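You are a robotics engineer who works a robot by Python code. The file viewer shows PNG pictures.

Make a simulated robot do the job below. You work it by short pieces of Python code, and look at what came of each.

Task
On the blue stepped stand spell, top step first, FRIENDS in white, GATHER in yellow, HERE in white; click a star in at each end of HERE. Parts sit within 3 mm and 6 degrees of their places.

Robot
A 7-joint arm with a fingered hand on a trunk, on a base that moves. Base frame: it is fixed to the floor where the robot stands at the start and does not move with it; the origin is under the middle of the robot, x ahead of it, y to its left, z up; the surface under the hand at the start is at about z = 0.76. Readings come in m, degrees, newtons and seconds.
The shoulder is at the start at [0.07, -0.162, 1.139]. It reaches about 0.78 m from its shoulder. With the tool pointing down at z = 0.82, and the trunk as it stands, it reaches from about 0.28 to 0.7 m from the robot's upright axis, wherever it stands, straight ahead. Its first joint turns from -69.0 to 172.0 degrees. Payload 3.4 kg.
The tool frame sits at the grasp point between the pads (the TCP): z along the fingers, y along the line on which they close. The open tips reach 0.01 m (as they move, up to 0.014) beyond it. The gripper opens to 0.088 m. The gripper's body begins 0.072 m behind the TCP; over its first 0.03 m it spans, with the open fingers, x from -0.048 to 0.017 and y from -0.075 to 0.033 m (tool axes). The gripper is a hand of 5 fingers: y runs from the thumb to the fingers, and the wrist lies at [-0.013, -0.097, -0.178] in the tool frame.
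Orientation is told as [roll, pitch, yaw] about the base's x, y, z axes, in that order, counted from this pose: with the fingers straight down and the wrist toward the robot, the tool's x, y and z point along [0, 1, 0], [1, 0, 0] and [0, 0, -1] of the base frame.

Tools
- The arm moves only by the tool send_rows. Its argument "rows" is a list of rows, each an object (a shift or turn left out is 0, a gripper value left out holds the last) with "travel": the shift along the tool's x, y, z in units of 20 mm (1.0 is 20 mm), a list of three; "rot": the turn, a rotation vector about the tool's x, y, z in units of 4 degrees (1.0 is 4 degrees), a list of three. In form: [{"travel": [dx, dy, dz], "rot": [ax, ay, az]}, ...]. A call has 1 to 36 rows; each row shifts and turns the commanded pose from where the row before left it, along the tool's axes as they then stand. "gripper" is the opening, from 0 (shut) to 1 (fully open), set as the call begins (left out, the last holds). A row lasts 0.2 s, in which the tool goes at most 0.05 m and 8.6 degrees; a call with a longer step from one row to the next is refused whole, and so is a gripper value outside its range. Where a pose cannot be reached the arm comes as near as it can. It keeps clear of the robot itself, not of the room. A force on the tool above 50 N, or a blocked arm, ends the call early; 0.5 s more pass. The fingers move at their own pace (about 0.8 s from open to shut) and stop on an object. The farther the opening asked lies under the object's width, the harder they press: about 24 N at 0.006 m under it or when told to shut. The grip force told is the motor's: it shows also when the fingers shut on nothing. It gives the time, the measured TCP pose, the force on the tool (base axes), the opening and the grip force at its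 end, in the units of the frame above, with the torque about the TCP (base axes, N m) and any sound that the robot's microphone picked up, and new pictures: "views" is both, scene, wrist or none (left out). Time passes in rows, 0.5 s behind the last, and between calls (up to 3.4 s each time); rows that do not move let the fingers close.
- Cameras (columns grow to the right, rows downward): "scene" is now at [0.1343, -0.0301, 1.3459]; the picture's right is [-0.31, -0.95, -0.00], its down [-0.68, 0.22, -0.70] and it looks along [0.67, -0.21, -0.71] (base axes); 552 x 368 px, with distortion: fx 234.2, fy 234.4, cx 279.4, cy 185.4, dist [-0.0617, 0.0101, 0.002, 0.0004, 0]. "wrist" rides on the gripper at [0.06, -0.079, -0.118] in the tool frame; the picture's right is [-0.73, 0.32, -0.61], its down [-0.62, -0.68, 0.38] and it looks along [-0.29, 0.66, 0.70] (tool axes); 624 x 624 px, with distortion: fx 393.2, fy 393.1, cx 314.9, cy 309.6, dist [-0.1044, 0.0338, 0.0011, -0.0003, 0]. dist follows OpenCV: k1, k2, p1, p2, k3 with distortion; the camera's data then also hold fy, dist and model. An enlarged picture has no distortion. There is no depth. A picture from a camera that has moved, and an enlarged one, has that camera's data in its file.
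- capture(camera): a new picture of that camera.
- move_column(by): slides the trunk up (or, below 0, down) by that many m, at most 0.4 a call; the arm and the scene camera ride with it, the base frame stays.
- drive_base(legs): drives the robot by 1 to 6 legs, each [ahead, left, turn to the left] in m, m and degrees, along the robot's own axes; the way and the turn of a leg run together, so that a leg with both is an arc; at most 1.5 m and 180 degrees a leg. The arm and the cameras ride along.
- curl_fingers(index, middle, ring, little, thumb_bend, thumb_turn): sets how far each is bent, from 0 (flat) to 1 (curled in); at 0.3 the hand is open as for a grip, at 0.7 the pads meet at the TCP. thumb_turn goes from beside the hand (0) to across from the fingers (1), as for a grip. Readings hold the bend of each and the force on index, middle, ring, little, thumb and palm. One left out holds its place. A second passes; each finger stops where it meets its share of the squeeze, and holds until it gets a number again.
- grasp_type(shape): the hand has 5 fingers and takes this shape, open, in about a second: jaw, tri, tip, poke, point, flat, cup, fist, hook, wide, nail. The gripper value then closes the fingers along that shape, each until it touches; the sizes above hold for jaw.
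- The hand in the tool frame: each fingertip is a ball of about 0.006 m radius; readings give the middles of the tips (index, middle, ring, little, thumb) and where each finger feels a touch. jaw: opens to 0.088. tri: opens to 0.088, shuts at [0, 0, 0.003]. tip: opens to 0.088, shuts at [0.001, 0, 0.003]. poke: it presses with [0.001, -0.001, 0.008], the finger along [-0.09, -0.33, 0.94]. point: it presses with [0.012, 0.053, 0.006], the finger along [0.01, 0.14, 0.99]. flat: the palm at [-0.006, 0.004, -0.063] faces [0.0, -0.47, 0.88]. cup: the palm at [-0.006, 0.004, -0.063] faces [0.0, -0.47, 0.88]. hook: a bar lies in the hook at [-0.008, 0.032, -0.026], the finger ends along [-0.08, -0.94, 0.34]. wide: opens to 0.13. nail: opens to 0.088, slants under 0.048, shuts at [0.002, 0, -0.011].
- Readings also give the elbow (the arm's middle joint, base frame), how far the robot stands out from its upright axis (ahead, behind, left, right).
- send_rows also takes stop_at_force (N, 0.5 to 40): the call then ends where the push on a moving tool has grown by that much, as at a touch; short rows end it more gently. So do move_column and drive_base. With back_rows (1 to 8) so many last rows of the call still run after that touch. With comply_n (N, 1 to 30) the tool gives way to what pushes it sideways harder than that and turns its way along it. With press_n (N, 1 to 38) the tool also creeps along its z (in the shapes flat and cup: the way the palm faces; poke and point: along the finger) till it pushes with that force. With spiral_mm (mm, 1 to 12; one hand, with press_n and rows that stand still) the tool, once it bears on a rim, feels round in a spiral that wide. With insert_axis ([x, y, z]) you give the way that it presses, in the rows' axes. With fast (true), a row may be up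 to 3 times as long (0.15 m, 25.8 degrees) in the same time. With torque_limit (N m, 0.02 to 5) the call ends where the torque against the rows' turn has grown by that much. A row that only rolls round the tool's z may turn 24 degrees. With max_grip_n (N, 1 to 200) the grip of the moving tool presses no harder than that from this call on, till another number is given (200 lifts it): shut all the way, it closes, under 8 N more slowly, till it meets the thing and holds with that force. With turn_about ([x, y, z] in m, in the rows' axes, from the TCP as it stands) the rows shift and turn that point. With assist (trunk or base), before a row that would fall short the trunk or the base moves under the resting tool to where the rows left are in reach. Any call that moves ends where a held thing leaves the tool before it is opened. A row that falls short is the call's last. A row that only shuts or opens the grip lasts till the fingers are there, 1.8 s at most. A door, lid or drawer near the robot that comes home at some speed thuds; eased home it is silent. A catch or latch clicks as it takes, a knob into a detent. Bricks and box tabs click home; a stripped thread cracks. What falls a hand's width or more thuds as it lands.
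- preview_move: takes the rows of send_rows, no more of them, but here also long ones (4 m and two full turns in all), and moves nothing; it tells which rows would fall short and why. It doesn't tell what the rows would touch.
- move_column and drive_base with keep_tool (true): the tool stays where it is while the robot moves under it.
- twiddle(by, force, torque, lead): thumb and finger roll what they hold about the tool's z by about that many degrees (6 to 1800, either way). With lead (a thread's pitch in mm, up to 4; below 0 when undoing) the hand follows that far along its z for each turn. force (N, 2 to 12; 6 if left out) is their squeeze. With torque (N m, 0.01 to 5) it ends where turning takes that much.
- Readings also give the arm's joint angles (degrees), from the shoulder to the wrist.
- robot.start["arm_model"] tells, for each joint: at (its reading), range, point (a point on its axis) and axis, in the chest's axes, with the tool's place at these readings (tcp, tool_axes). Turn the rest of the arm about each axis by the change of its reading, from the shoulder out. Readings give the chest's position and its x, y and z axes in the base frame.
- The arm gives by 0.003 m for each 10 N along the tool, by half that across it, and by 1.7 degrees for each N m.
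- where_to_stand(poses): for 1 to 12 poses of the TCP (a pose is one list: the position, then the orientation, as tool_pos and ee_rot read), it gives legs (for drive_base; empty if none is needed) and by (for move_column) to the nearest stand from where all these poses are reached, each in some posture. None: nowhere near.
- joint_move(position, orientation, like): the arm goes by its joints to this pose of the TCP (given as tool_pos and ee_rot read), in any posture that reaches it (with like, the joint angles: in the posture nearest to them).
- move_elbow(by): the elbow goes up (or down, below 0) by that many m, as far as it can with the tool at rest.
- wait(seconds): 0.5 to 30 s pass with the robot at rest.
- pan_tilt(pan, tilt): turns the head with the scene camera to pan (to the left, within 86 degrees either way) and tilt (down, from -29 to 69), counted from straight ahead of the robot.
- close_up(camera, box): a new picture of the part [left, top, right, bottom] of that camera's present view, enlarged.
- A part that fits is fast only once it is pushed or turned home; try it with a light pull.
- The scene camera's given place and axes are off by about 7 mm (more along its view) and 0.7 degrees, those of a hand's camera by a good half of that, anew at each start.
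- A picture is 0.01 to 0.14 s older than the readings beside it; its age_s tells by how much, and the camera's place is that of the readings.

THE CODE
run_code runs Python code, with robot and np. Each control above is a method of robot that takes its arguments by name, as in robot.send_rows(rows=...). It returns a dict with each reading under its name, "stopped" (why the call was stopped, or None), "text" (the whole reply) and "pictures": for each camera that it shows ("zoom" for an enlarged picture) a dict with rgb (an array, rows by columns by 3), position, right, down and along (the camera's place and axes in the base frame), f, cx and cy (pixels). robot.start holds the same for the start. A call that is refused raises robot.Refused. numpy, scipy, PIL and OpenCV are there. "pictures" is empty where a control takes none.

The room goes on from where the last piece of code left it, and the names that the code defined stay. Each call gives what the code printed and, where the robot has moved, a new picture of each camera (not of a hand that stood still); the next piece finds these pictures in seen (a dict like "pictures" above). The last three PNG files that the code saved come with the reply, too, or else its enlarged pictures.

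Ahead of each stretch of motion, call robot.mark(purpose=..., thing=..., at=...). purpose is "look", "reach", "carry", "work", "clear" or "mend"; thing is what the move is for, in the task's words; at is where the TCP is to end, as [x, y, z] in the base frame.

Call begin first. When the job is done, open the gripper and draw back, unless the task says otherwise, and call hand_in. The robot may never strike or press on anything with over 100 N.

Request:
begin()

```text
The code runs in /workdir/runs/start0.
clock: 0.0
tool_pos: [0.4453, -0.3196, 1.1291]
ee_rot: [0.1, 0.0, 0.0]
contact_force: [0.2, -0.1, 0.0]
wrist_torque: [0.01, 0.01, 0.04]
width: 0.0876
gripper_force: 0.0
shape: jaw
bend: [0.3, 0.3, 0.3, 0.3, 0.3, 0.97]
finger forces: [0.1, 0.0, 0.1, 0.0, 0.1, 0.0]
fingertips: [[0.0051, 0.0489, 0.0012], [-0.0088, 0.0497, 0.0031], [-0.0242, 0.0496, 0.0001], [-0.0358, 0.0479, -0.0159], [0.0002, -0.0502, 0.0007]]
joint angles: [-3.9, 117.7, 18.3, 112.6, 101.2, -59.0, 33.6]
elbow: [0.1076, -0.432, 1.2897]
trunk travel left (down, up): [-0.625, 0.315]
robot x, y, heading: [0.0016, 0.0003, -0.1]
stands out: [0.509, 0.261, 0.261, 0.509]
chest position: [0.0007, -0.002, 1.1384]
chest axes: [[1.0, 0.0, -0.0002], [0.0, 1.0, 0.0022], [0.0002, -0.0022, 1.0]]
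head pan, tilt: [-17.9, 45.3]
at 0 s; pictures: scene, wrist
```

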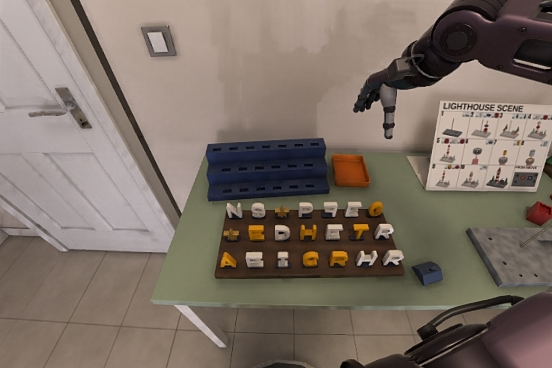

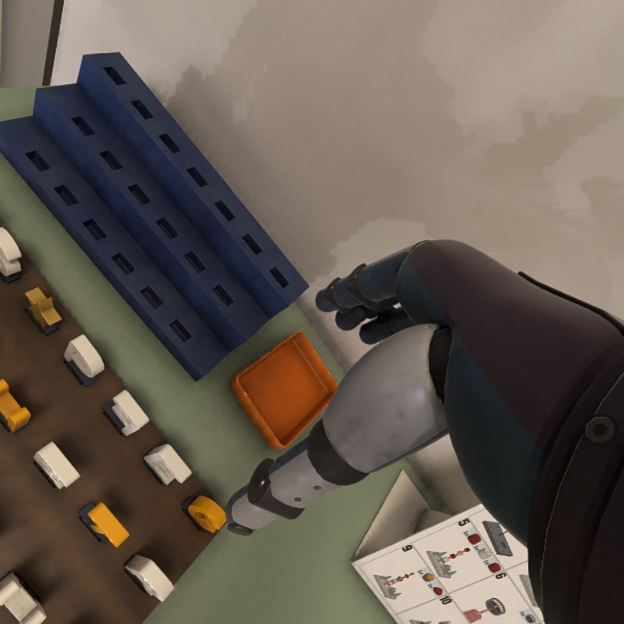

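```python
import numpy as np, cv2, json
from PIL import Image
print(robot.start.keys())
print(robot.start['arm_model'])
for k,v in robot.start['pictures'].items():
    print(k,{a:b for a,b in v.items() if a!='rgb'})
r=robot.close_up(camera='scene',box=[200,180,420,300])
Z1=r['pictures']['zoom']; print({a:b for a,b in Z1.items() if a!='rgb'}, Z1['rgb'].shape)
Image.fromarray(Z1['rgb']).save('z1.png')
r=robot.close_up(camera='scene',box=[195,125,345,215])
Z2=r['pictures']['zoom']; print({a:b for a,b in Z2.items() if a!='rgb'}, Z2['rgb'].shape)
Image.fromarray(Z2['rgb']).save('z2.png')
print(r['text'])
```

```text
dict_keys(['stopped', 'text', 'clock', 'tool_pos', 'ee_rot', 'contact_force', 'wrist_torque', 'width', 'gripper_force', 'shape', 'bend', 'finger forces', 'fingertips', 'joint angles', 'elbow', 'trunk travel left (down, up)', 'robot x, y, heading', 'stands out', 'chest position', 'chest axes', 'head pan, tilt', 'pictures', 'arm_model'])
{'at': [-3.93, 117.74, 18.31, 112.57, 101.24, -59.01, 33.56], 'range': [[-66.0, 170.0], [-23.0, 147.0], [-147.0, 147.0], [2.0, 144.0], [-164.0, 164.0], [-81.0, 81.0], [-172.0, 172.0]], 'point': [[0.0698, -0.0926, 0.0002], [0.0698, -0.1591, 0.0004], [0.0728, -0.2411, 0.0436], [0.1072, -0.4281, 0.1505], [0.1921, -0.4101, 0.1665], [0.3484, -0.3258, 0.1695], [0.3814, -0.3259, 0.1256]], 'axis': [[0.0, -1.0, 0.0022], [-0.9977, 0.0002, 0.0684], [0.0318, -0.884, 0.4664], [-0.256, 0.4438, 0.8588], [0.88, 0.4747, 0.017], [0.4424, -0.8319, 0.3349], [0.6015, -0.0018, -0.7988]], 'slides': [False, False, False, False, False, False, False], 'tcp': [0.4452, -0.3136, -0.0084], 'tool_axes': [[-0.0009, 1.0, -0.0029], [1.0, 0.0009, -0.0004], [-0.0004, -0.0029, -1.0]]}
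scene {'position': array([ 0.1343, -0.0301,  1.3459]), 'right': array([-0.3068, -0.9518, -0.0021]), 'down': array([-0.6765,  0.2196, -0.703 ]), 'along': array([ 0.6695, -0.2143, -0.7112]), 'f': 234.2, 'cx': 279.4, 'cy': 185.4, 'fy': 234.4, 'dist': array([-0.0617,  0.0101,  0.002 ,  0.0004,  0.    ]), 'model': 'radial', 'age_s': 0.12}
wrist {'position': array([ 0.3666, -0.2595,  1.247 ]), 'right': array([ 0.3242, -0.727 ,  0.6053]), 'down': array([-0.6822, -0.623 , -0.3827]), 'along': array([ 0.6553, -0.2888, -0.6979]), 'f': 393.2, 'cx': 314.9, 'cy': 309.6, 'fy': 393.1, 'dist': array([-0.1044,  0.0338,  0.0011, -0.0003,  0.    ]), 'model': 'radial', 'age_s': 0.131}
{'position': array([ 0.1343, -0.0301,  1.3459]), 'right': array([-0.3068, -0.9518, -0.0021]), 'down': array([-0.6765,  0.2196, -0.703 ]), 'along': array([ 0.6695, -0.2143, -0.7112]), 'f': 571.2, 'cx': 197.6, 'cy': 49.0, 'age_s': 0.12} (372, 552, 3)
{'position': array([ 0.1343, -0.0301,  1.3459]), 'right': array([-0.3068, -0.9518, -0.0021]), 'down': array([-0.6765,  0.2196, -0.703 ]), 'along': array([ 0.6695, -0.2143, -0.7112]), 'f': 851.7, 'cx': 311.1, 'cy': 243.2, 'age_s': 0.12} (372, 552, 3)
3.64 times; it has an f, cx and cy of its own
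at 0 s; pictures: z1.png, z2.png
```

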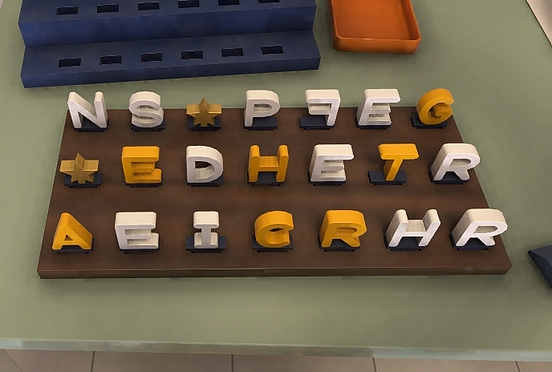

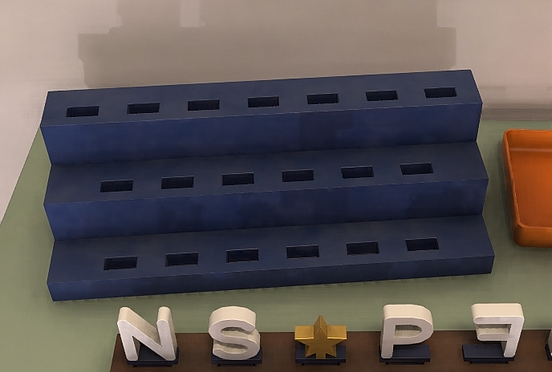

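```python
def zoom(cam,box,name=None,scale=1):
    r=robot.close_up(camera=cam,box=box)
    Z=r['pictures']['zoom']
    if name:
        im=Image.fromarray(Z['rgb'])
        if scale!=1: im=im.resize((int(im.width*scale),int(im.height*scale)),Image.LANCZOS)
        im.save(name)
    return Z
ZA=zoom('scene',[210,195,310,280],'za.png',2)
ZB=zoom('scene',[270,195,350,280],'zb.png',2)
ZC=zoom('scene',[320,195,410,280],'zc.png',2)
for Z in (ZA,ZB,ZC): print(Z['f'],Z['cx'],Z['cy'],Z['rgb'].shape)
```

```text
1012.3 361.3 -41.6 (372, 552, 3)
1012.3 141.8 -41.6 (372, 552, 3)
999.6 -96.9 -41.1 (372, 552, 3)
at 0 s; pictures: za.png, zb.png, zc.png
```

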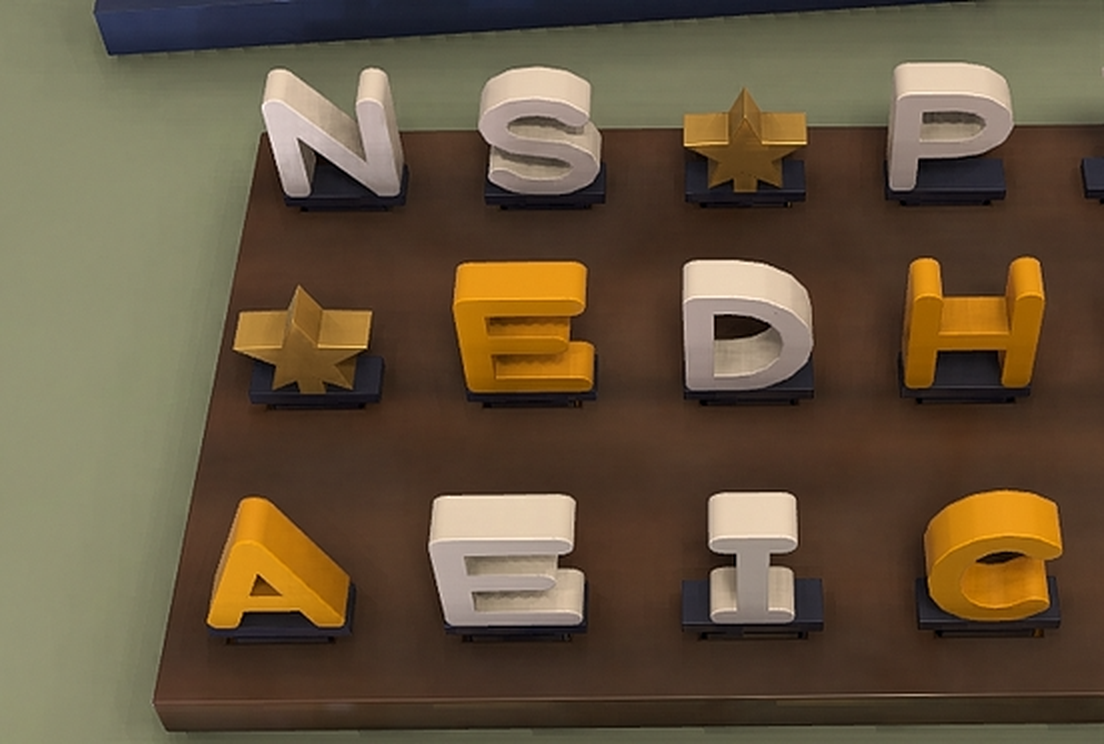

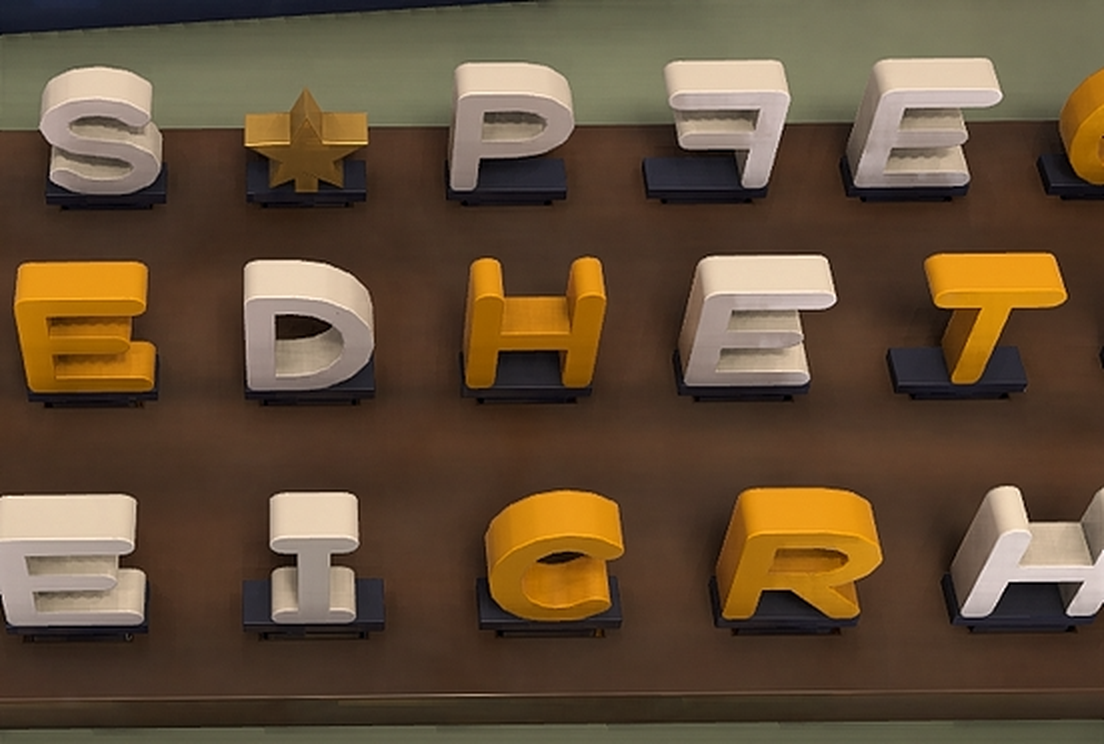

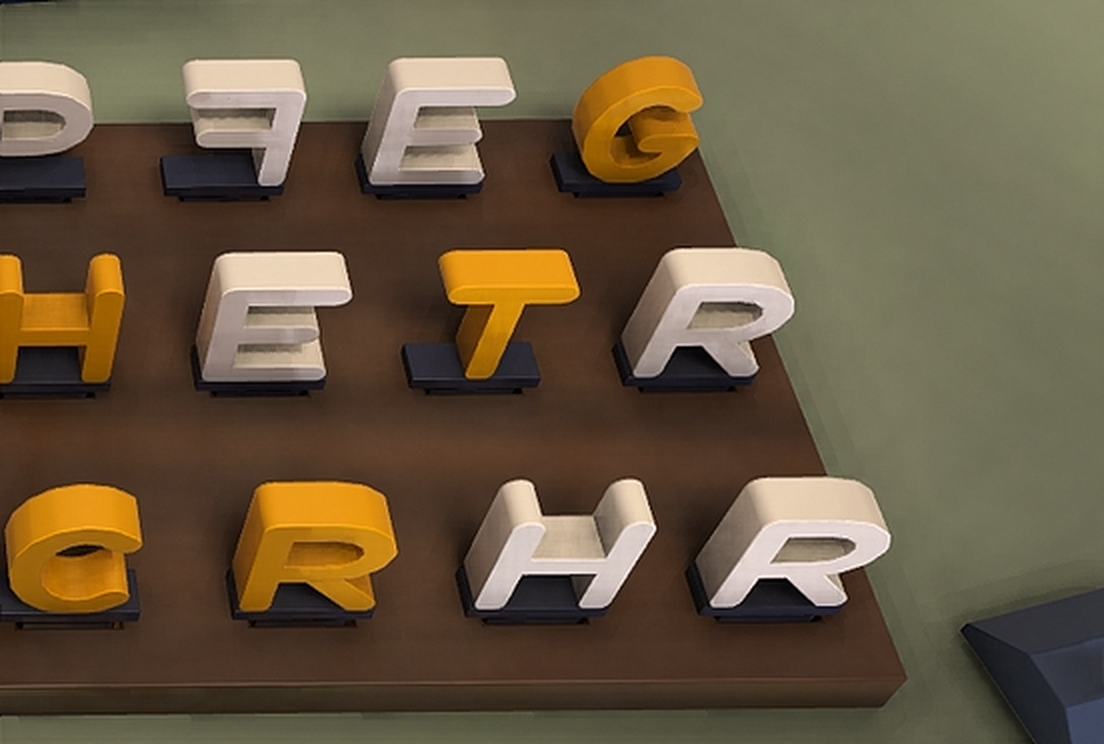

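```python
WA=zoom('wrist',[0,40,200,240],'wa.png',1.5)
WB=zoom('wrist',[120,190,320,390],'wb.png',1.5)
WC=zoom('wrist',[0,330,260,624],'wc.png',1.5)
for Z in (WA,WB,WC): print({a:b for a,b in Z.items() if a!='rgb'},Z['rgb'].shape)
```

```text
{'position': array([ 0.3666, -0.2595,  1.247 ]), 'right': array([ 0.3242, -0.727 ,  0.6053]), 'down': array([-0.6822, -0.623 , -0.3827]), 'along': array([ 0.6553, -0.2888, -0.6979]), 'f': 1086.5, 'cx': 945.3, 'cy': 815.1, 'age_s': 0.131} (624, 624, 3)
{'position': array([ 0.3666, -0.2595,  1.247 ]), 'right': array([ 0.3242, -0.727 ,  0.6053]), 'down': array([-0.6822, -0.623 , -0.3827]), 'along': array([ 0.6553, -0.2888, -0.6979]), 'f': 1185.8, 'cx': 608.2, 'cy': 374.3, 'age_s': 0.131} (624, 624, 3)
{'position': array([ 0.3666, -0.2595,  1.247 ]), 'right': array([ 0.3242, -0.727 ,  0.6053]), 'down': array([-0.6822, -0.623 , -0.3827]), 'along': array([ 0.6553, -0.2888, -0.6979]), 'f': 766.6, 'cx': 672.8, 'cy': -39.9, 'age_s': 0.131} (624, 624, 3)
at 0 s; pictures: wa.png, wb.png, wc.png
```

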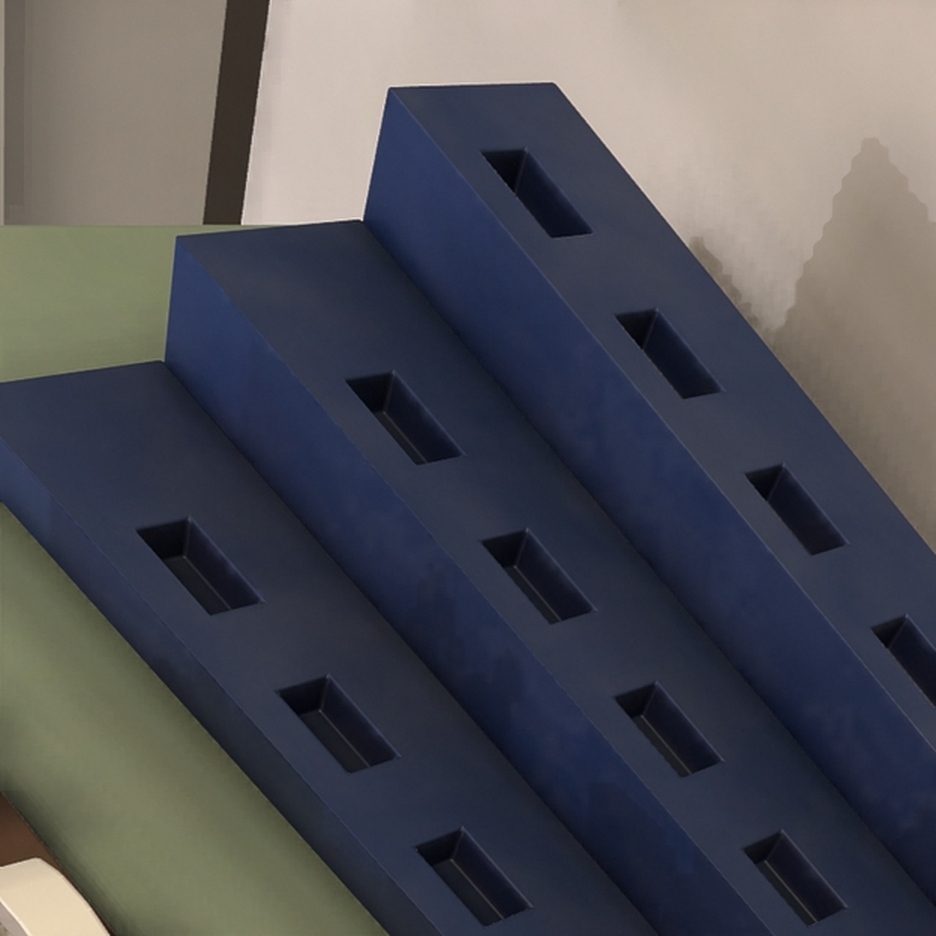

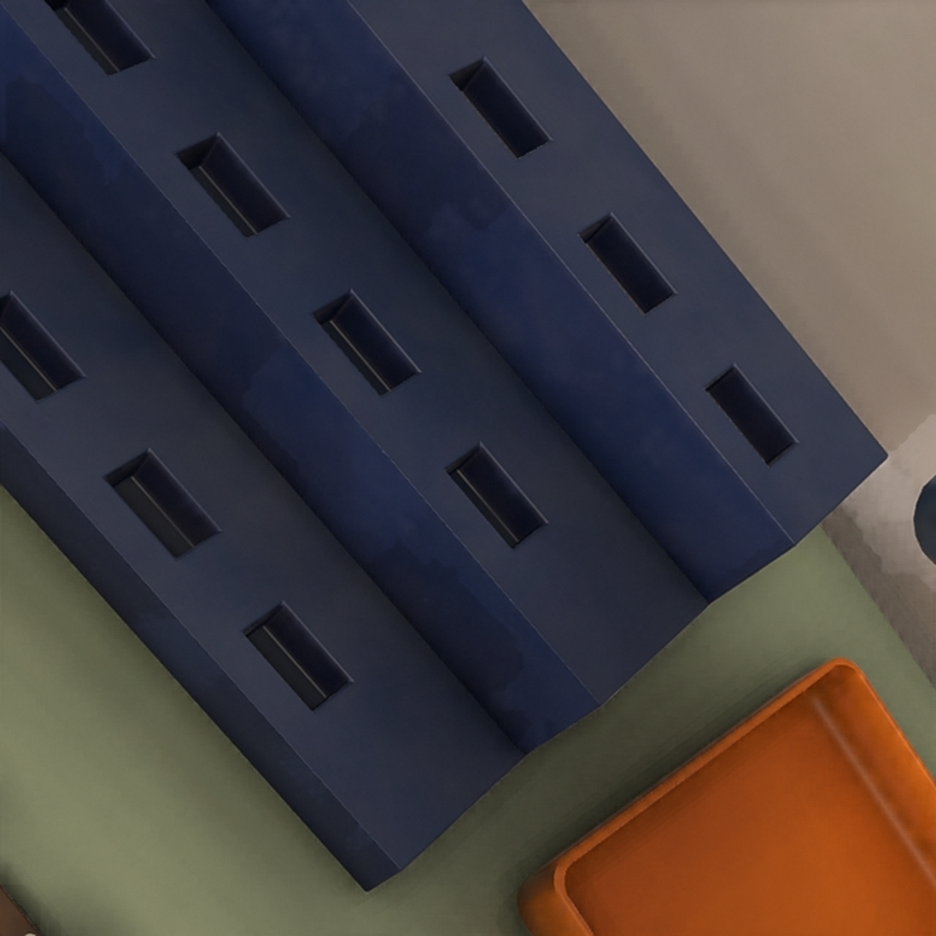

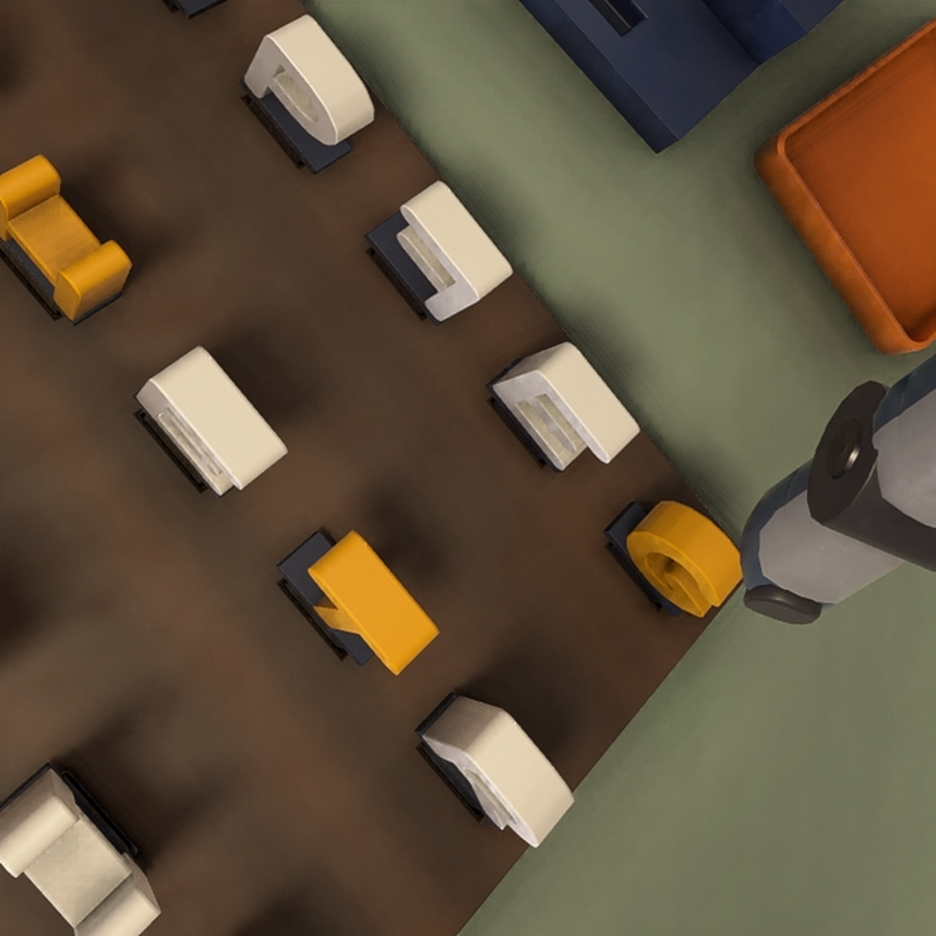

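```python
SA=zoom('scene',[198,135,290,205],'sa.png',2)
SB=zoom('scene',[250,130,342,200],'sb.png',2)
def ray(P,u,v):
    if 'dist' in P and P.get('dist') is not None:
        K=np.array([[P['f'],0,P['cx']],[0,P.get('fy',P['f']),P['cy']],[0,0,1.]])
        x,y=cv2.undistortPointsIter(np.array([[[u,v]]],float),K,np.array(P['dist']),None,None,(3,100,1e-9))[0,0]
    else:
        x,y=(u-P['cx'])/P['f'],(v-P['cy'])/P['f']
    d=x*np.array(P['right'])+y*np.array(P['down'])+np.array(P['along'])
    return np.array(P['position']),d/np.linalg.norm(d)
def onz(P,u,v,z):
    o,d=ray(P,u,v); return o+d*(z-o[2])/d[2]
def tri(*obs):
    A=np.zeros((3,3));b=np.zeros(3);R=[]
    for P,u,v in obs:
        o,d=ray(P,u,v);M=np.eye(3)-np.outer(d,d);A+=M;b+=M@o;R.append((o,M))
    p=np.linalg.solve(A,b)
    return p,[round(float(np.linalg.norm(M@(p-o))*1000),2) for o,M in R]
def proj(P,p):
    p=np.atleast_2d(p)-np.array(P['position'])
    z=p@np.array(P['along']);x=p@np.array(P['right'])/z;y=p@np.array(P['down'])/z
    if 'dist' in P and P.get('dist') is not None:
        k1,k2,p1,p2,k3=P['dist'];r2=x*x+y*y;s=1+k1*r2+k2*r2*r2+k3*r2**3
        x,y=x*s+2*p1*x*y+p2*(r2+2*x*x),y*s+p1*(r2+2*y*y)+2*p2*x*y
    return np.stack([P['f']*x+P['cx'],P.get('fy',P['f'])*y+P['cy']],-1)
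np.set_printoptions(precision=4,suppress=True,linewidth=160)
print('top back left',tri((Z2,48,91.5),(WA,555/1.5,83/1.5)))
print('top front left',tri((Z2,41,125),(WA,389/1.5,88/1.5)))
print('top back right',tri((Z2,471,69),(WB,888/1.5,456/1.5)))
print('top front right',tri((Z2,482,102),(WB,795/1.5,545/1.5)))
print('mid front left',tri((Z2,44,203),(WA,177/1.5,237/1.5)))
print('mid front right',tri((Z2,488,178),(WB,600/1.5,705/1.5)))
print('bot front right',tri((Z2,495,256),(WB,400/1.5,870/1.5)))
print('bot front right low',tri((Z2,491,273),(WB,367/1.5,891/1.5)))
```

```text
top back left (array([0.8394, 0.0021, 0.8785]), [0.8, 0.8])
top front left (array([0.7841, 0.0127, 0.8816]), [1.26, 1.26])
top back right (array([ 0.7384, -0.3865,  0.8844]), [4.16, 4.16])
top front right (array([ 0.6875, -0.3738,  0.8843]), [4.35, 4.35])
mid front left (array([0.7307, 0.0248, 0.8377]), [1.38, 1.38])
mid front right (array([ 0.6331, -0.3597,  0.8429]), [3.92, 3.92])
bot front right (array([ 0.5807, -0.3471,  0.799 ]), [2.99, 2.99])
bot front right low (array([ 0.5806, -0.3469,  0.7769]), [3.08, 3.08])
at 0 s; pictures: sa.png, sb.png
```

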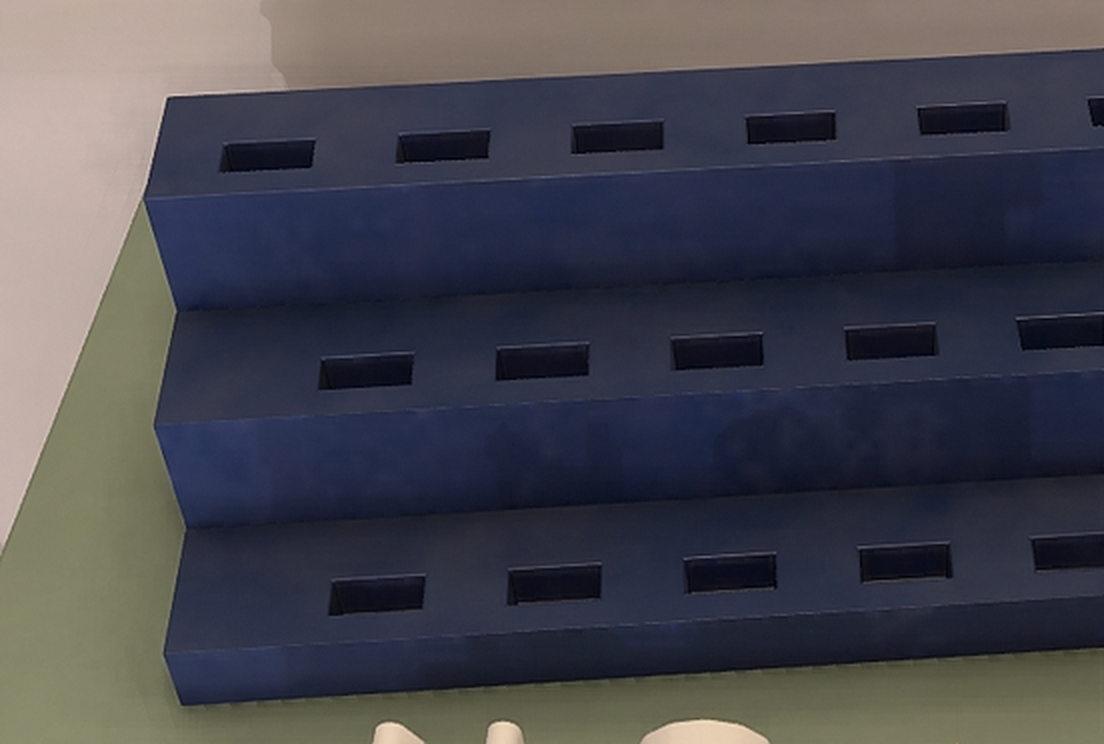

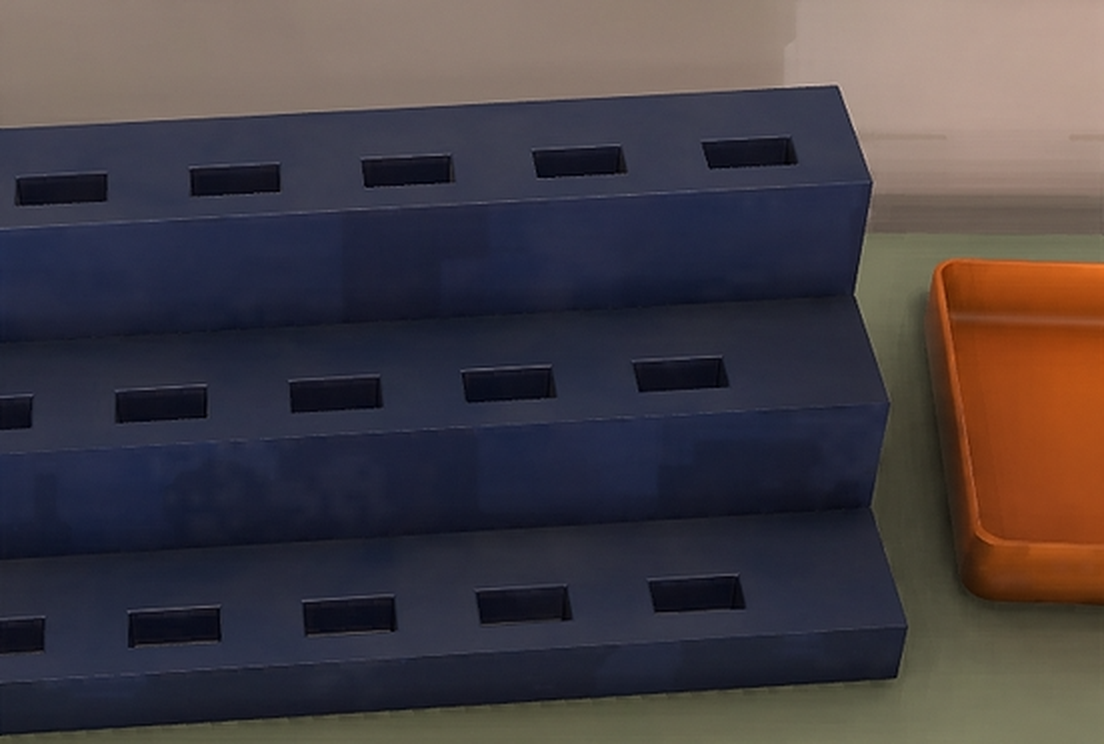

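```python
from scipy.optimize import least_squares
from scipy.spatial.transform import Rotation as Rot
# stand coords: s along the row to the right (seen from robot), t to the back, z up ; origin: middle of the bottom step's front edge, on the table
def stand_pt(S,key):
    x0,y0,z0,th,L,D,h0,H,p,a,b,off=S
    if key[0]=='c':  # corner: ('c',step,side(-1 left,+1 right),back(0/1))
        _,k,side,back=key
        s,t,z=side*L/2,(k+back)*D,h0+k*H
    elif key[0]=='low':
        s,t,z=key[1]*L/2,0,0
    else: # ('s',step,i,side,back)
        _,k,i,side,back=key
        n=7 if k==2 else 6
        s=(i-(n-1)/2)*p+side*a/2; t=k*D+off+(back-0.5)*2*b/2*(1 if back in(0,1) else 0); z=h0+k*H
    e_t=np.array([np.cos(th),np.sin(th),0]);e_s=np.array([np.sin(th),-np.cos(th),0])
    return np.array([x0,y0,z0])+s*e_s+t*e_t+np.array([0,0,z])
OBS=[] # (cam, pic, key, u, v)
def add(cam,P,sc,key,u,v): OBS.append((cam,P,key,(u+0.5)/sc-0.5,(v+0.5)/sc-0.5))
def addslot(cam,P,sc,k,i,BL,BR,FR,FL):
    for (sd,bk),uv in zip([(-1,1),(1,1),(1,0),(-1,0)],[BL,BR,FR,FL]): add(cam,P,sc,('s',k,i,sd,bk),*uv)
for key,uv in [(('c',2,-1,1),(167,97)),(('c',2,-1,0),(145,200)),(('c',1,-1,1),(178,311)),(('c',1,-1,0),(155,427)),(('c',0,-1,1),(187,529)),(('c',0,-1,0),(164,654)),(('low',-1),(182,706))]: add('s',SA,2,key,*uv)
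for key,uv in [(('c',2,1,1),(838,85)),(('c',2,1,0),(872,182)),(('c',1,1,1),(855,294)),(('c',1,1,0),(889,403)),(('c',0,1,1),(871,507)),(('c',0,1,0),(907,626)),(('low',1),(897,678))]: add('s',SB,2,key,*uv)
addslot('s',SA,2,2,0,(224,143),(316,139),(313,168),(219,173))
addslot('s',SA,2,2,2,(572,124),(664,120),(664,149),(571,154))
addslot('s',SA,2,2,4,(918,105),(1006,101),(1010,130),(919,135))
addslot('s',SA,2,1,0,(322,357),(415,352),(412,384),(318,390))
addslot('s',SA,2,1,2,(671,337),(763,332),(764,364),(671,370))
addslot('s',SA,2,0,0,(332,579),(426,573),(423,609),(328,615))
addslot('s',SA,2,0,2,(684,557),(776,552),(777,587),(684,593))
addslot('s',SB,2,2,6,(702,141),(792,137),(798,165),(707,170))
addslot('s',SB,2,1,5,(632,360),(723,355),(730,387),(637,392))
addslot('s',SB,2,0,5,(647,579),(740,573),(746,609),(652,614))
for key,uv in [(('c',2,-1,1),(555,83)),(('c',2,-1,0),(389,88)),(('c',1,-1,1),(363,220)),(('c',1,-1,0),(177,237)),(('c',0,-1,1),(163,361))]: add('w',WA,1.5,key,*uv)
for key,uv in [(('c',2,1,1),(888,456)),(('c',2,1,0),(795,545)),(('c',1,1,1),(708,603)),(('c',1,1,0),(600,705)),(('c',0,1,1),(526,755)),(('c',0,1,0),(400,870)),(('low',1),(367,891))]: add('w',WB,1.5,key,*uv)
def addslotw(P,k,i,BL,FL,FR,BR): addslot('w',P,1.5,k,i,BL,BR,FR,FL)
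addslotw(WA,2,0,(526,148),(480,151),(552,238),(594,234))
addslotw(WA,2,2,(784,463),(744,474),(811,555),(848,545))
addslotw(WA,1,0,(393,370),(345,380),(417,465),(463,455))
addslotw(WA,1,2,(657,681),(613,697),(682,778),(723,762))
addslotw(WA,0,0,(189,517),(136,530),(212,615),(263,602))
addslotw(WA,0,2,(463,827),(414,847),(486,926),(532,907))
addslotw(WB,2,6,(735,364),(705,390),(769,465),(799,441))
addslotw(WB,2,5,(612,212),(579,235),(645,314),(677,293))
addslotw(WB,1,5,(481,442),(446,469),(513,548),(549,522))
addslotw(WB,0,5,(283,600),(243,632),(313,711),(354,681))
addslotw(WB,0,4,(150,448),(106,477),(177,558),(221,531))
def corr(P,c):
    "camera with its mounting error c (shift in own axes, rotvec in own axes)"
    Q=dict(P);M=np.stack([P['right'],P['down'],P['along']],1)
    U,_,Vt=np.linalg.svd(M);M=U@Vt
    Q['position']=np.array(P['position'])+M@c[:3]
    M2=M@Rot.from_rotvec(c[3:6]).as_matrix()
    Q['right'],Q['down'],Q['along']=M2.T
    return Q
def res(x):
    S=x[:12];cs=x[12:18];cw=x[18:24];r=[]
    for cam,P,key,u,v in OBS:
        r+=list((proj(corr(P,cs if cam=='s' else cw),stand_pt(S,key))[0]-[u,v])/0.7)
    r+=list(cs[:3]/[0.004,0.004,0.006])+list(cs[3:]/np.radians(0.45))+list(cw[:3]/[0.0023,0.0023,0.0035])+list(cw[3:]/np.radians(0.25))+[(S[2]-0.76)/0.006]
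    return np.array(r)
x0=np.r_[0.63,-0.15,0.77,np.radians(-14),0.4,0.055,0.022,0.043,0.056,0.03,0.014,0.022,np.zeros(12)]
sol=least_squares(res,x0,x_scale=0.01)
S0=sol.x[:12];CS=sol.x[12:18];CW=sol.x[18:24]
print(S0,np.degrees(S0[3]));print(CS[:3],np.degrees(CS[3:]),CW[:3],np.degrees(CW[3:]));print(np.sqrt(np.mean(sol.fun[:-13]**2))*0.7, sol.fun[-13:])
S_=corr(robot.start['pictures']['scene'],CS)
for uv in [(152,303),(300,307),(420,309),(208,144),(400,152)]: print(uv,onz(S_,*uv,S0[2]))
for n,P,uv in [('FL low',ZA,(160,730)),('FR low',ZC,(888,707))]: print(n,onz(corr(P,CS),uv[0]/2,uv[1]/2,S0[2]))
for n,P,uv in [('FL',ZA,(154,701)),('BL',ZA,(262,131)),('FR',ZC,(907,678))]: print(n,onz(corr(P,CS),uv[0]/2,uv[1]/2,S0[2]+0.014))
```

```text
[ 0.6342 -0.1576  0.7595 -0.2393  0.4039  0.0541  0.0242  0.0456  0.0554  0.0292  0.0153  0.0196] -13.710991444381884
[ 0.0051 -0.0007 -0.0056] [-0.4956 -0.1246  0.4365] [-0.0012 -0.0013  0.0015] [-0.1755  0.233  -0.2132]
0.5083235815273458 [ 1.2728 -0.1665 -0.9358 -1.1013 -0.277   0.9701 -0.512  -0.5608  0.4258 -0.7021  0.932  -0.8529 -0.0791]
(152, 303) [0.3981 0.2095 0.7595]
(300, 307) [ 0.2815 -0.1291  0.7595]
(420, 309) [ 0.1835 -0.3965  0.7595]
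(208, 144) [1.0115 0.0074 0.7595]
(400, 152) [ 0.7013 -0.7401  0.7595]
FL low [0.4131 0.0527 0.7595]
FR low [ 0.2645 -0.4097  0.7595]
FL [0.4154 0.0512 0.7735]
BL [ 0.6142 -0.0118  0.7735]
FR [ 0.2666 -0.4118  0.7735]
at 0 s; pictures: none, as the robot has not moved
```

```python
ZAc,ZBc,ZCc=[corr(P,CS) for P in (ZA,ZB,ZC)];WCc=corr(WC,CW)
h=lambda u,sc:(u+0.5)/sc-0.5
print('tray BR corner',tri((ZCc,h(690,2),h(119,2)),(WCc,h(748,1.5),h(570,1.5))))
print('F foot front-left top',tri((ZCc,h(161,2),h(188,2)),(WCc,h(366,1.5),h(236,1.5))))
print('T foot front-left top',tri((ZCc,h(407,2),h(378,2)),(WCc,h(278,1.5),h(565,1.5))))
print('T foot back-left top',tri((ZCc,h(402,2),h(345,2)),(WCc,h(320,1.5),h(530,1.5))))
print('T foot front-right top',tri((ZCc,h(541,2),h(376,2)),(WCc,h(361,1.5),h(665,1.5))))
print('T top front-right',tri((ZCc,h(574,2),h(284,2)),(WCc,h(394,1.5),h(668,1.5))))
print('T top back-right',tri((ZCc,h(566,2),h(251,2)),(WCc,h(436,1.5),h(627,1.5))))
ZI=zoom('scene',[262,240,310,276],'zi.png',2)
ZF=zoom('scene',[305,196,353,228],'zf.png',2)
WT=zoom('wrist',[60,470,164,574],'wt.png',1.5)
for Z in (ZI,ZF,WT): print(Z['f'],Z['cx'],Z['cy'])
```

```text
tray BR corner (array([ 0.4594, -0.4687,  0.7825]), [1.15, 1.15])
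F foot front-left top (array([ 0.4905, -0.2778,  0.782 ]), [1.05, 1.05])
T foot front-left top (array([ 0.3962, -0.3198,  0.7834]), [0.6, 0.6])
T foot back-left top (array([ 0.4087, -0.3248,  0.7818]), [0.03, 0.03])
T foot front-right top (array([ 0.3828, -0.359 ,  0.7856]), [0.27, 0.27])
T top front-right (array([ 0.3838, -0.3559,  0.8379]), [0.18, 0.18])
T top back-right (array([ 0.396 , -0.361 ,  0.8363]), [0.69, 0.69])
2388.8 208.0 -558.0
2668.1 -292.1 -118.4
2075.0 1443.9 -872.2
at 0 s; pictures: zi.png, zf.png, wt.png
```

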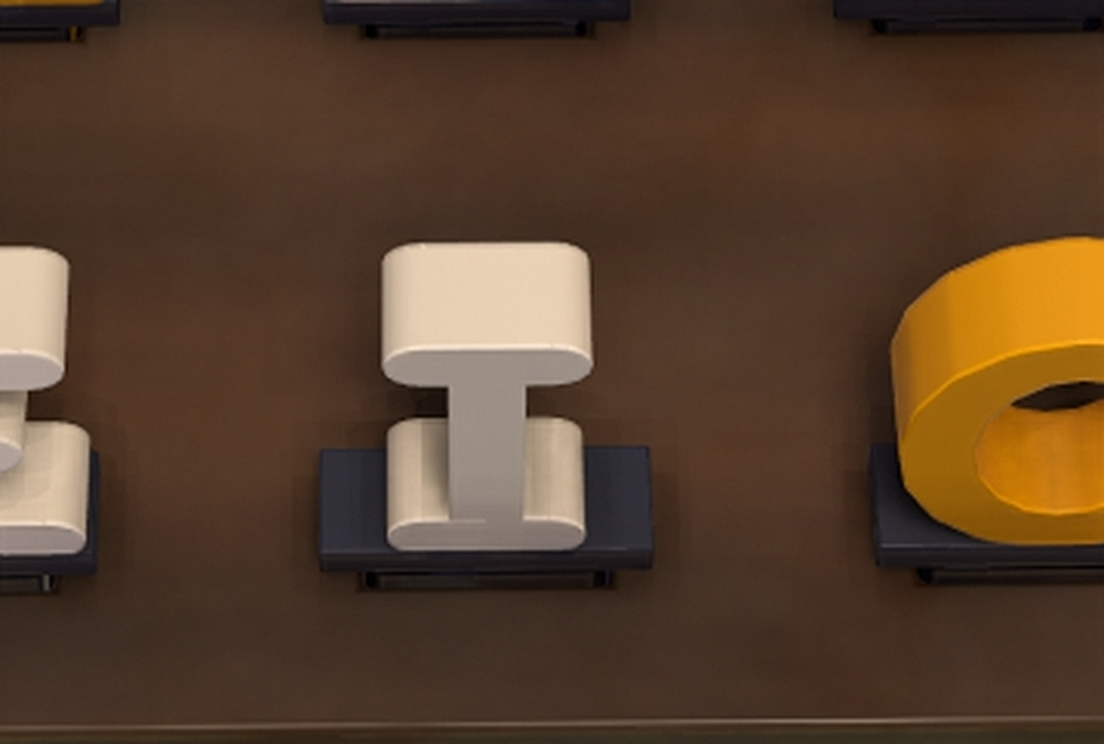

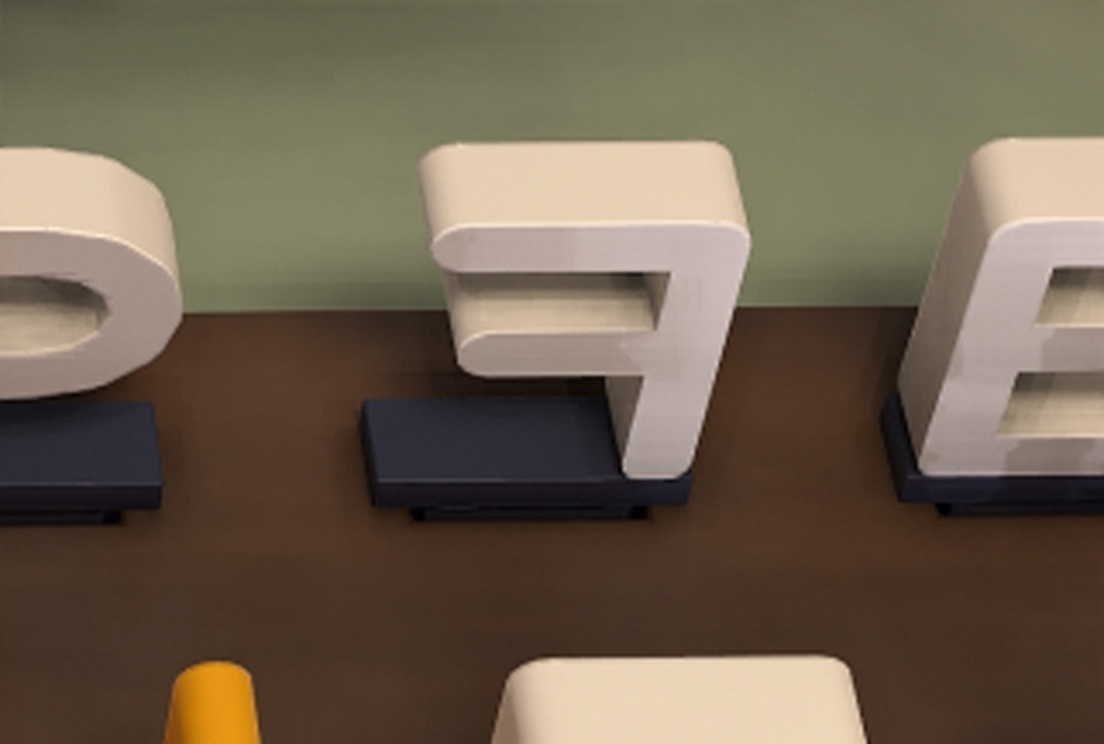

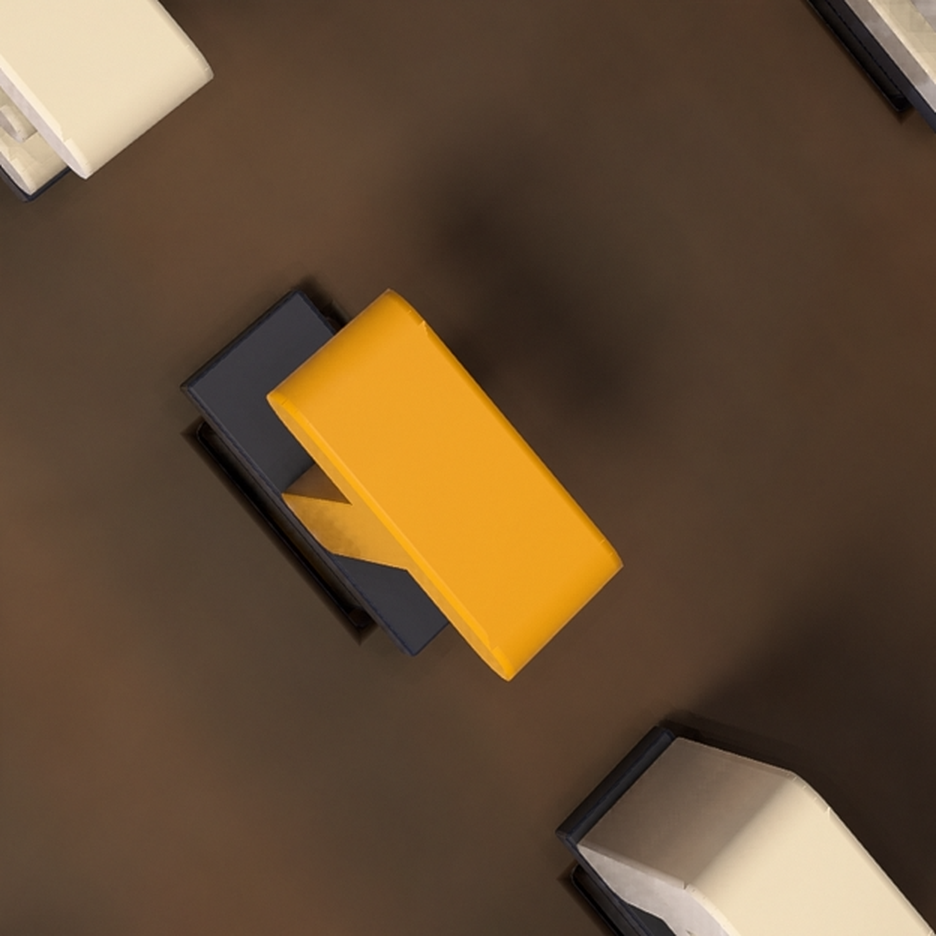

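```python
def rect(P,o,e1,e2,r1,r2,res=0.0002,grid=0.01,gain=1.0,label=True):
    "orthographic view of plane o+a*e1+b*e2 (b up)"
    a=np.arange(r1[0],r1[1],res);b=np.arange(r2[1],r2[0],-res)
    A,B=np.meshgrid(a,b);pts=np.array(o)+A.reshape(-1,1)*np.array(e1)+B.reshape(-1,1)*np.array(e2)
    uv=proj(P,pts).astype(np.float32).reshape(*A.shape,2)
    im=cv2.remap(P['rgb'],uv[...,0],uv[...,1],cv2.INTER_CUBIC)
    if gain!=1: im=(255*(im/255.)**(1/gain)).astype(np.uint8)
    if grid:
        ov=im.copy()
        for g in np.arange(np.ceil(r1[0]/grid),np.floor(r1[1]/grid)+1):
            x=int(round((g*grid-r1[0])/res));cv2.line(ov,(x,0),(x,im.shape[0]),(255,0,0) if g==0 else (0,255,255),1)
        for g in np.arange(np.ceil(r2[0]/grid),np.floor(r2[1]/grid)+1):
            y=int(round((r2[1]-g*grid)/res));cv2.line(ov,(0,y),(im.shape[1],y),(255,0,0) if g==0 else (0,255,255),1)
        im=cv2.addWeighted(im,0.65,ov,0.35,0)
    return im
def axes(th): return np.array([np.sin(th),-np.cos(th),0]),np.array([np.cos(th),np.sin(th),0])
EZ=np.array([0,0,1.])
# foot plate front-bottom edge ends
feet={ (0,0):(ZAc,(209,638),(352,637)),(0,1):(ZAc,(446,635),(586,634)),(0,2):(ZAc,(683,633),(823,631)),(0,3):(ZAc,(919,630),(1060,628)),
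(0,4):(ZCc,(234,621),(375,619)),(0,5):(ZCc,(469,618),(610,616)),(0,6):(ZCc,(701,616),(843,613)),
(1,0):(ZAc,(250,405),(381,404)),(1,1):(ZAc,(467,403),(597,401)),(1,2):(ZAc,(685,400),(814,399)),(1,3):(ZAc,(901,398),(1031,396)),
(1,4):(ZCc,(196,391),(326,389)),(1,5):(ZCc,(409,388),(539,386)),(1,6):(ZCc,(622,386),(752,384)),
(2,0):(ZAc,(285,207),(405,206)),(2,1):(ZAc,(485,205),(606,204)),(2,2):(ZAc,(686,203),(806,202)),(2,3):(ZAc,(886,201),(1006,199)),
(2,4):(ZCc,(165,197),(284,196)),(2,5):(ZCc,(364,194),(483,193)),(2,6):(ZCc,(560,192),(680,190))}
A=[];B=[]
for (r_,c_),(P,a,b) in feet.items():
    pa=onz(P,h(a[0],2),h(a[1],2),0.779);pb=onz(P,h(b[0],2),h(b[1],2),0.779)
    print(r_,c_,(pa+pb)/2,round(np.linalg.norm(pa-pb),4));A.append([1,r_-1,c_-3]);B.append((pa+pb)/2)
G=np.linalg.lstsq(np.array(A,float),np.array(B),rcond=None)[0];print(G,np.linalg.norm(G,axis=1),np.degrees(np.arctan2(G[1,1],G[1,0])),np.degrees(np.arctan2(G[2,0],-G[2,1])))
print(np.abs(np.array(A)@G-np.array(B)).max(0))
th_t=np.arctan2(G[2,0],-G[2,1]);es,et=axes(th_t)
rows=[]
for r_ in (2,1,0):
    ims=[]
    for c_ in range(7):
        o=G[0]+(r_-1)*G[1]+(c_-3)*G[2]
        P=ZAc if c_<3 else ZBc if c_<5 else ZCc
        ims.append(rect(P,o,es,EZ,(-0.026,0.026),(-0.01,0.066),res=0.00025))
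    rows.append(np.hstack(ims))
Image.fromarray(np.vstack(rows)).save('letters.png')
```

```text
0 0 [0.4203 0.0129 0.779 ] 0.0419
0 1 [ 0.3995 -0.0529  0.779 ] 0.041
0 2 [ 0.3784 -0.119   0.779 ] 0.041
0 3 [ 0.3575 -0.1851  0.779 ] 0.0413
0 4 [ 0.3359 -0.2512  0.779 ] 0.0418
0 5 [ 0.3149 -0.3176  0.779 ] 0.0418
0 6 [ 0.2939 -0.3833  0.779 ] 0.0422
1 0 [ 0.4938 -0.0105  0.779 ] 0.0419
1 1 [ 0.4728 -0.0765  0.779 ] 0.0415
1 2 [ 0.4518 -0.1427  0.779 ] 0.0412
1 3 [ 0.4308 -0.2086  0.779 ] 0.0415
1 4 [ 0.4096 -0.2746  0.779 ] 0.0421
1 5 [ 0.3889 -0.3403  0.779 ] 0.0421
1 6 [ 0.3679 -0.4059  0.779 ] 0.0421
2 0 [ 0.5677 -0.0339  0.779 ] 0.0416
2 1 [ 0.5465 -0.1001  0.779 ] 0.0419
2 2 [ 0.5253 -0.1662  0.779 ] 0.0415
2 3 [ 0.5044 -0.2321  0.779 ] 0.0415
2 4 [ 0.4829 -0.2979  0.779 ] 0.0416
2 5 [ 0.462  -0.3644  0.779 ] 0.0416
2 6 [ 0.4412 -0.4301  0.779 ] 0.0421
[[ 0.4308 -0.2086  0.779 ]
 [ 0.0735 -0.0235  0.    ]
 [-0.0211 -0.066   0.    ]] [0.9143 0.0772 0.0693] -17.69571836754493 -17.699463564279256
[0.0004 0.0007 0.    ]
at 0 s; pictures: letters.png
```

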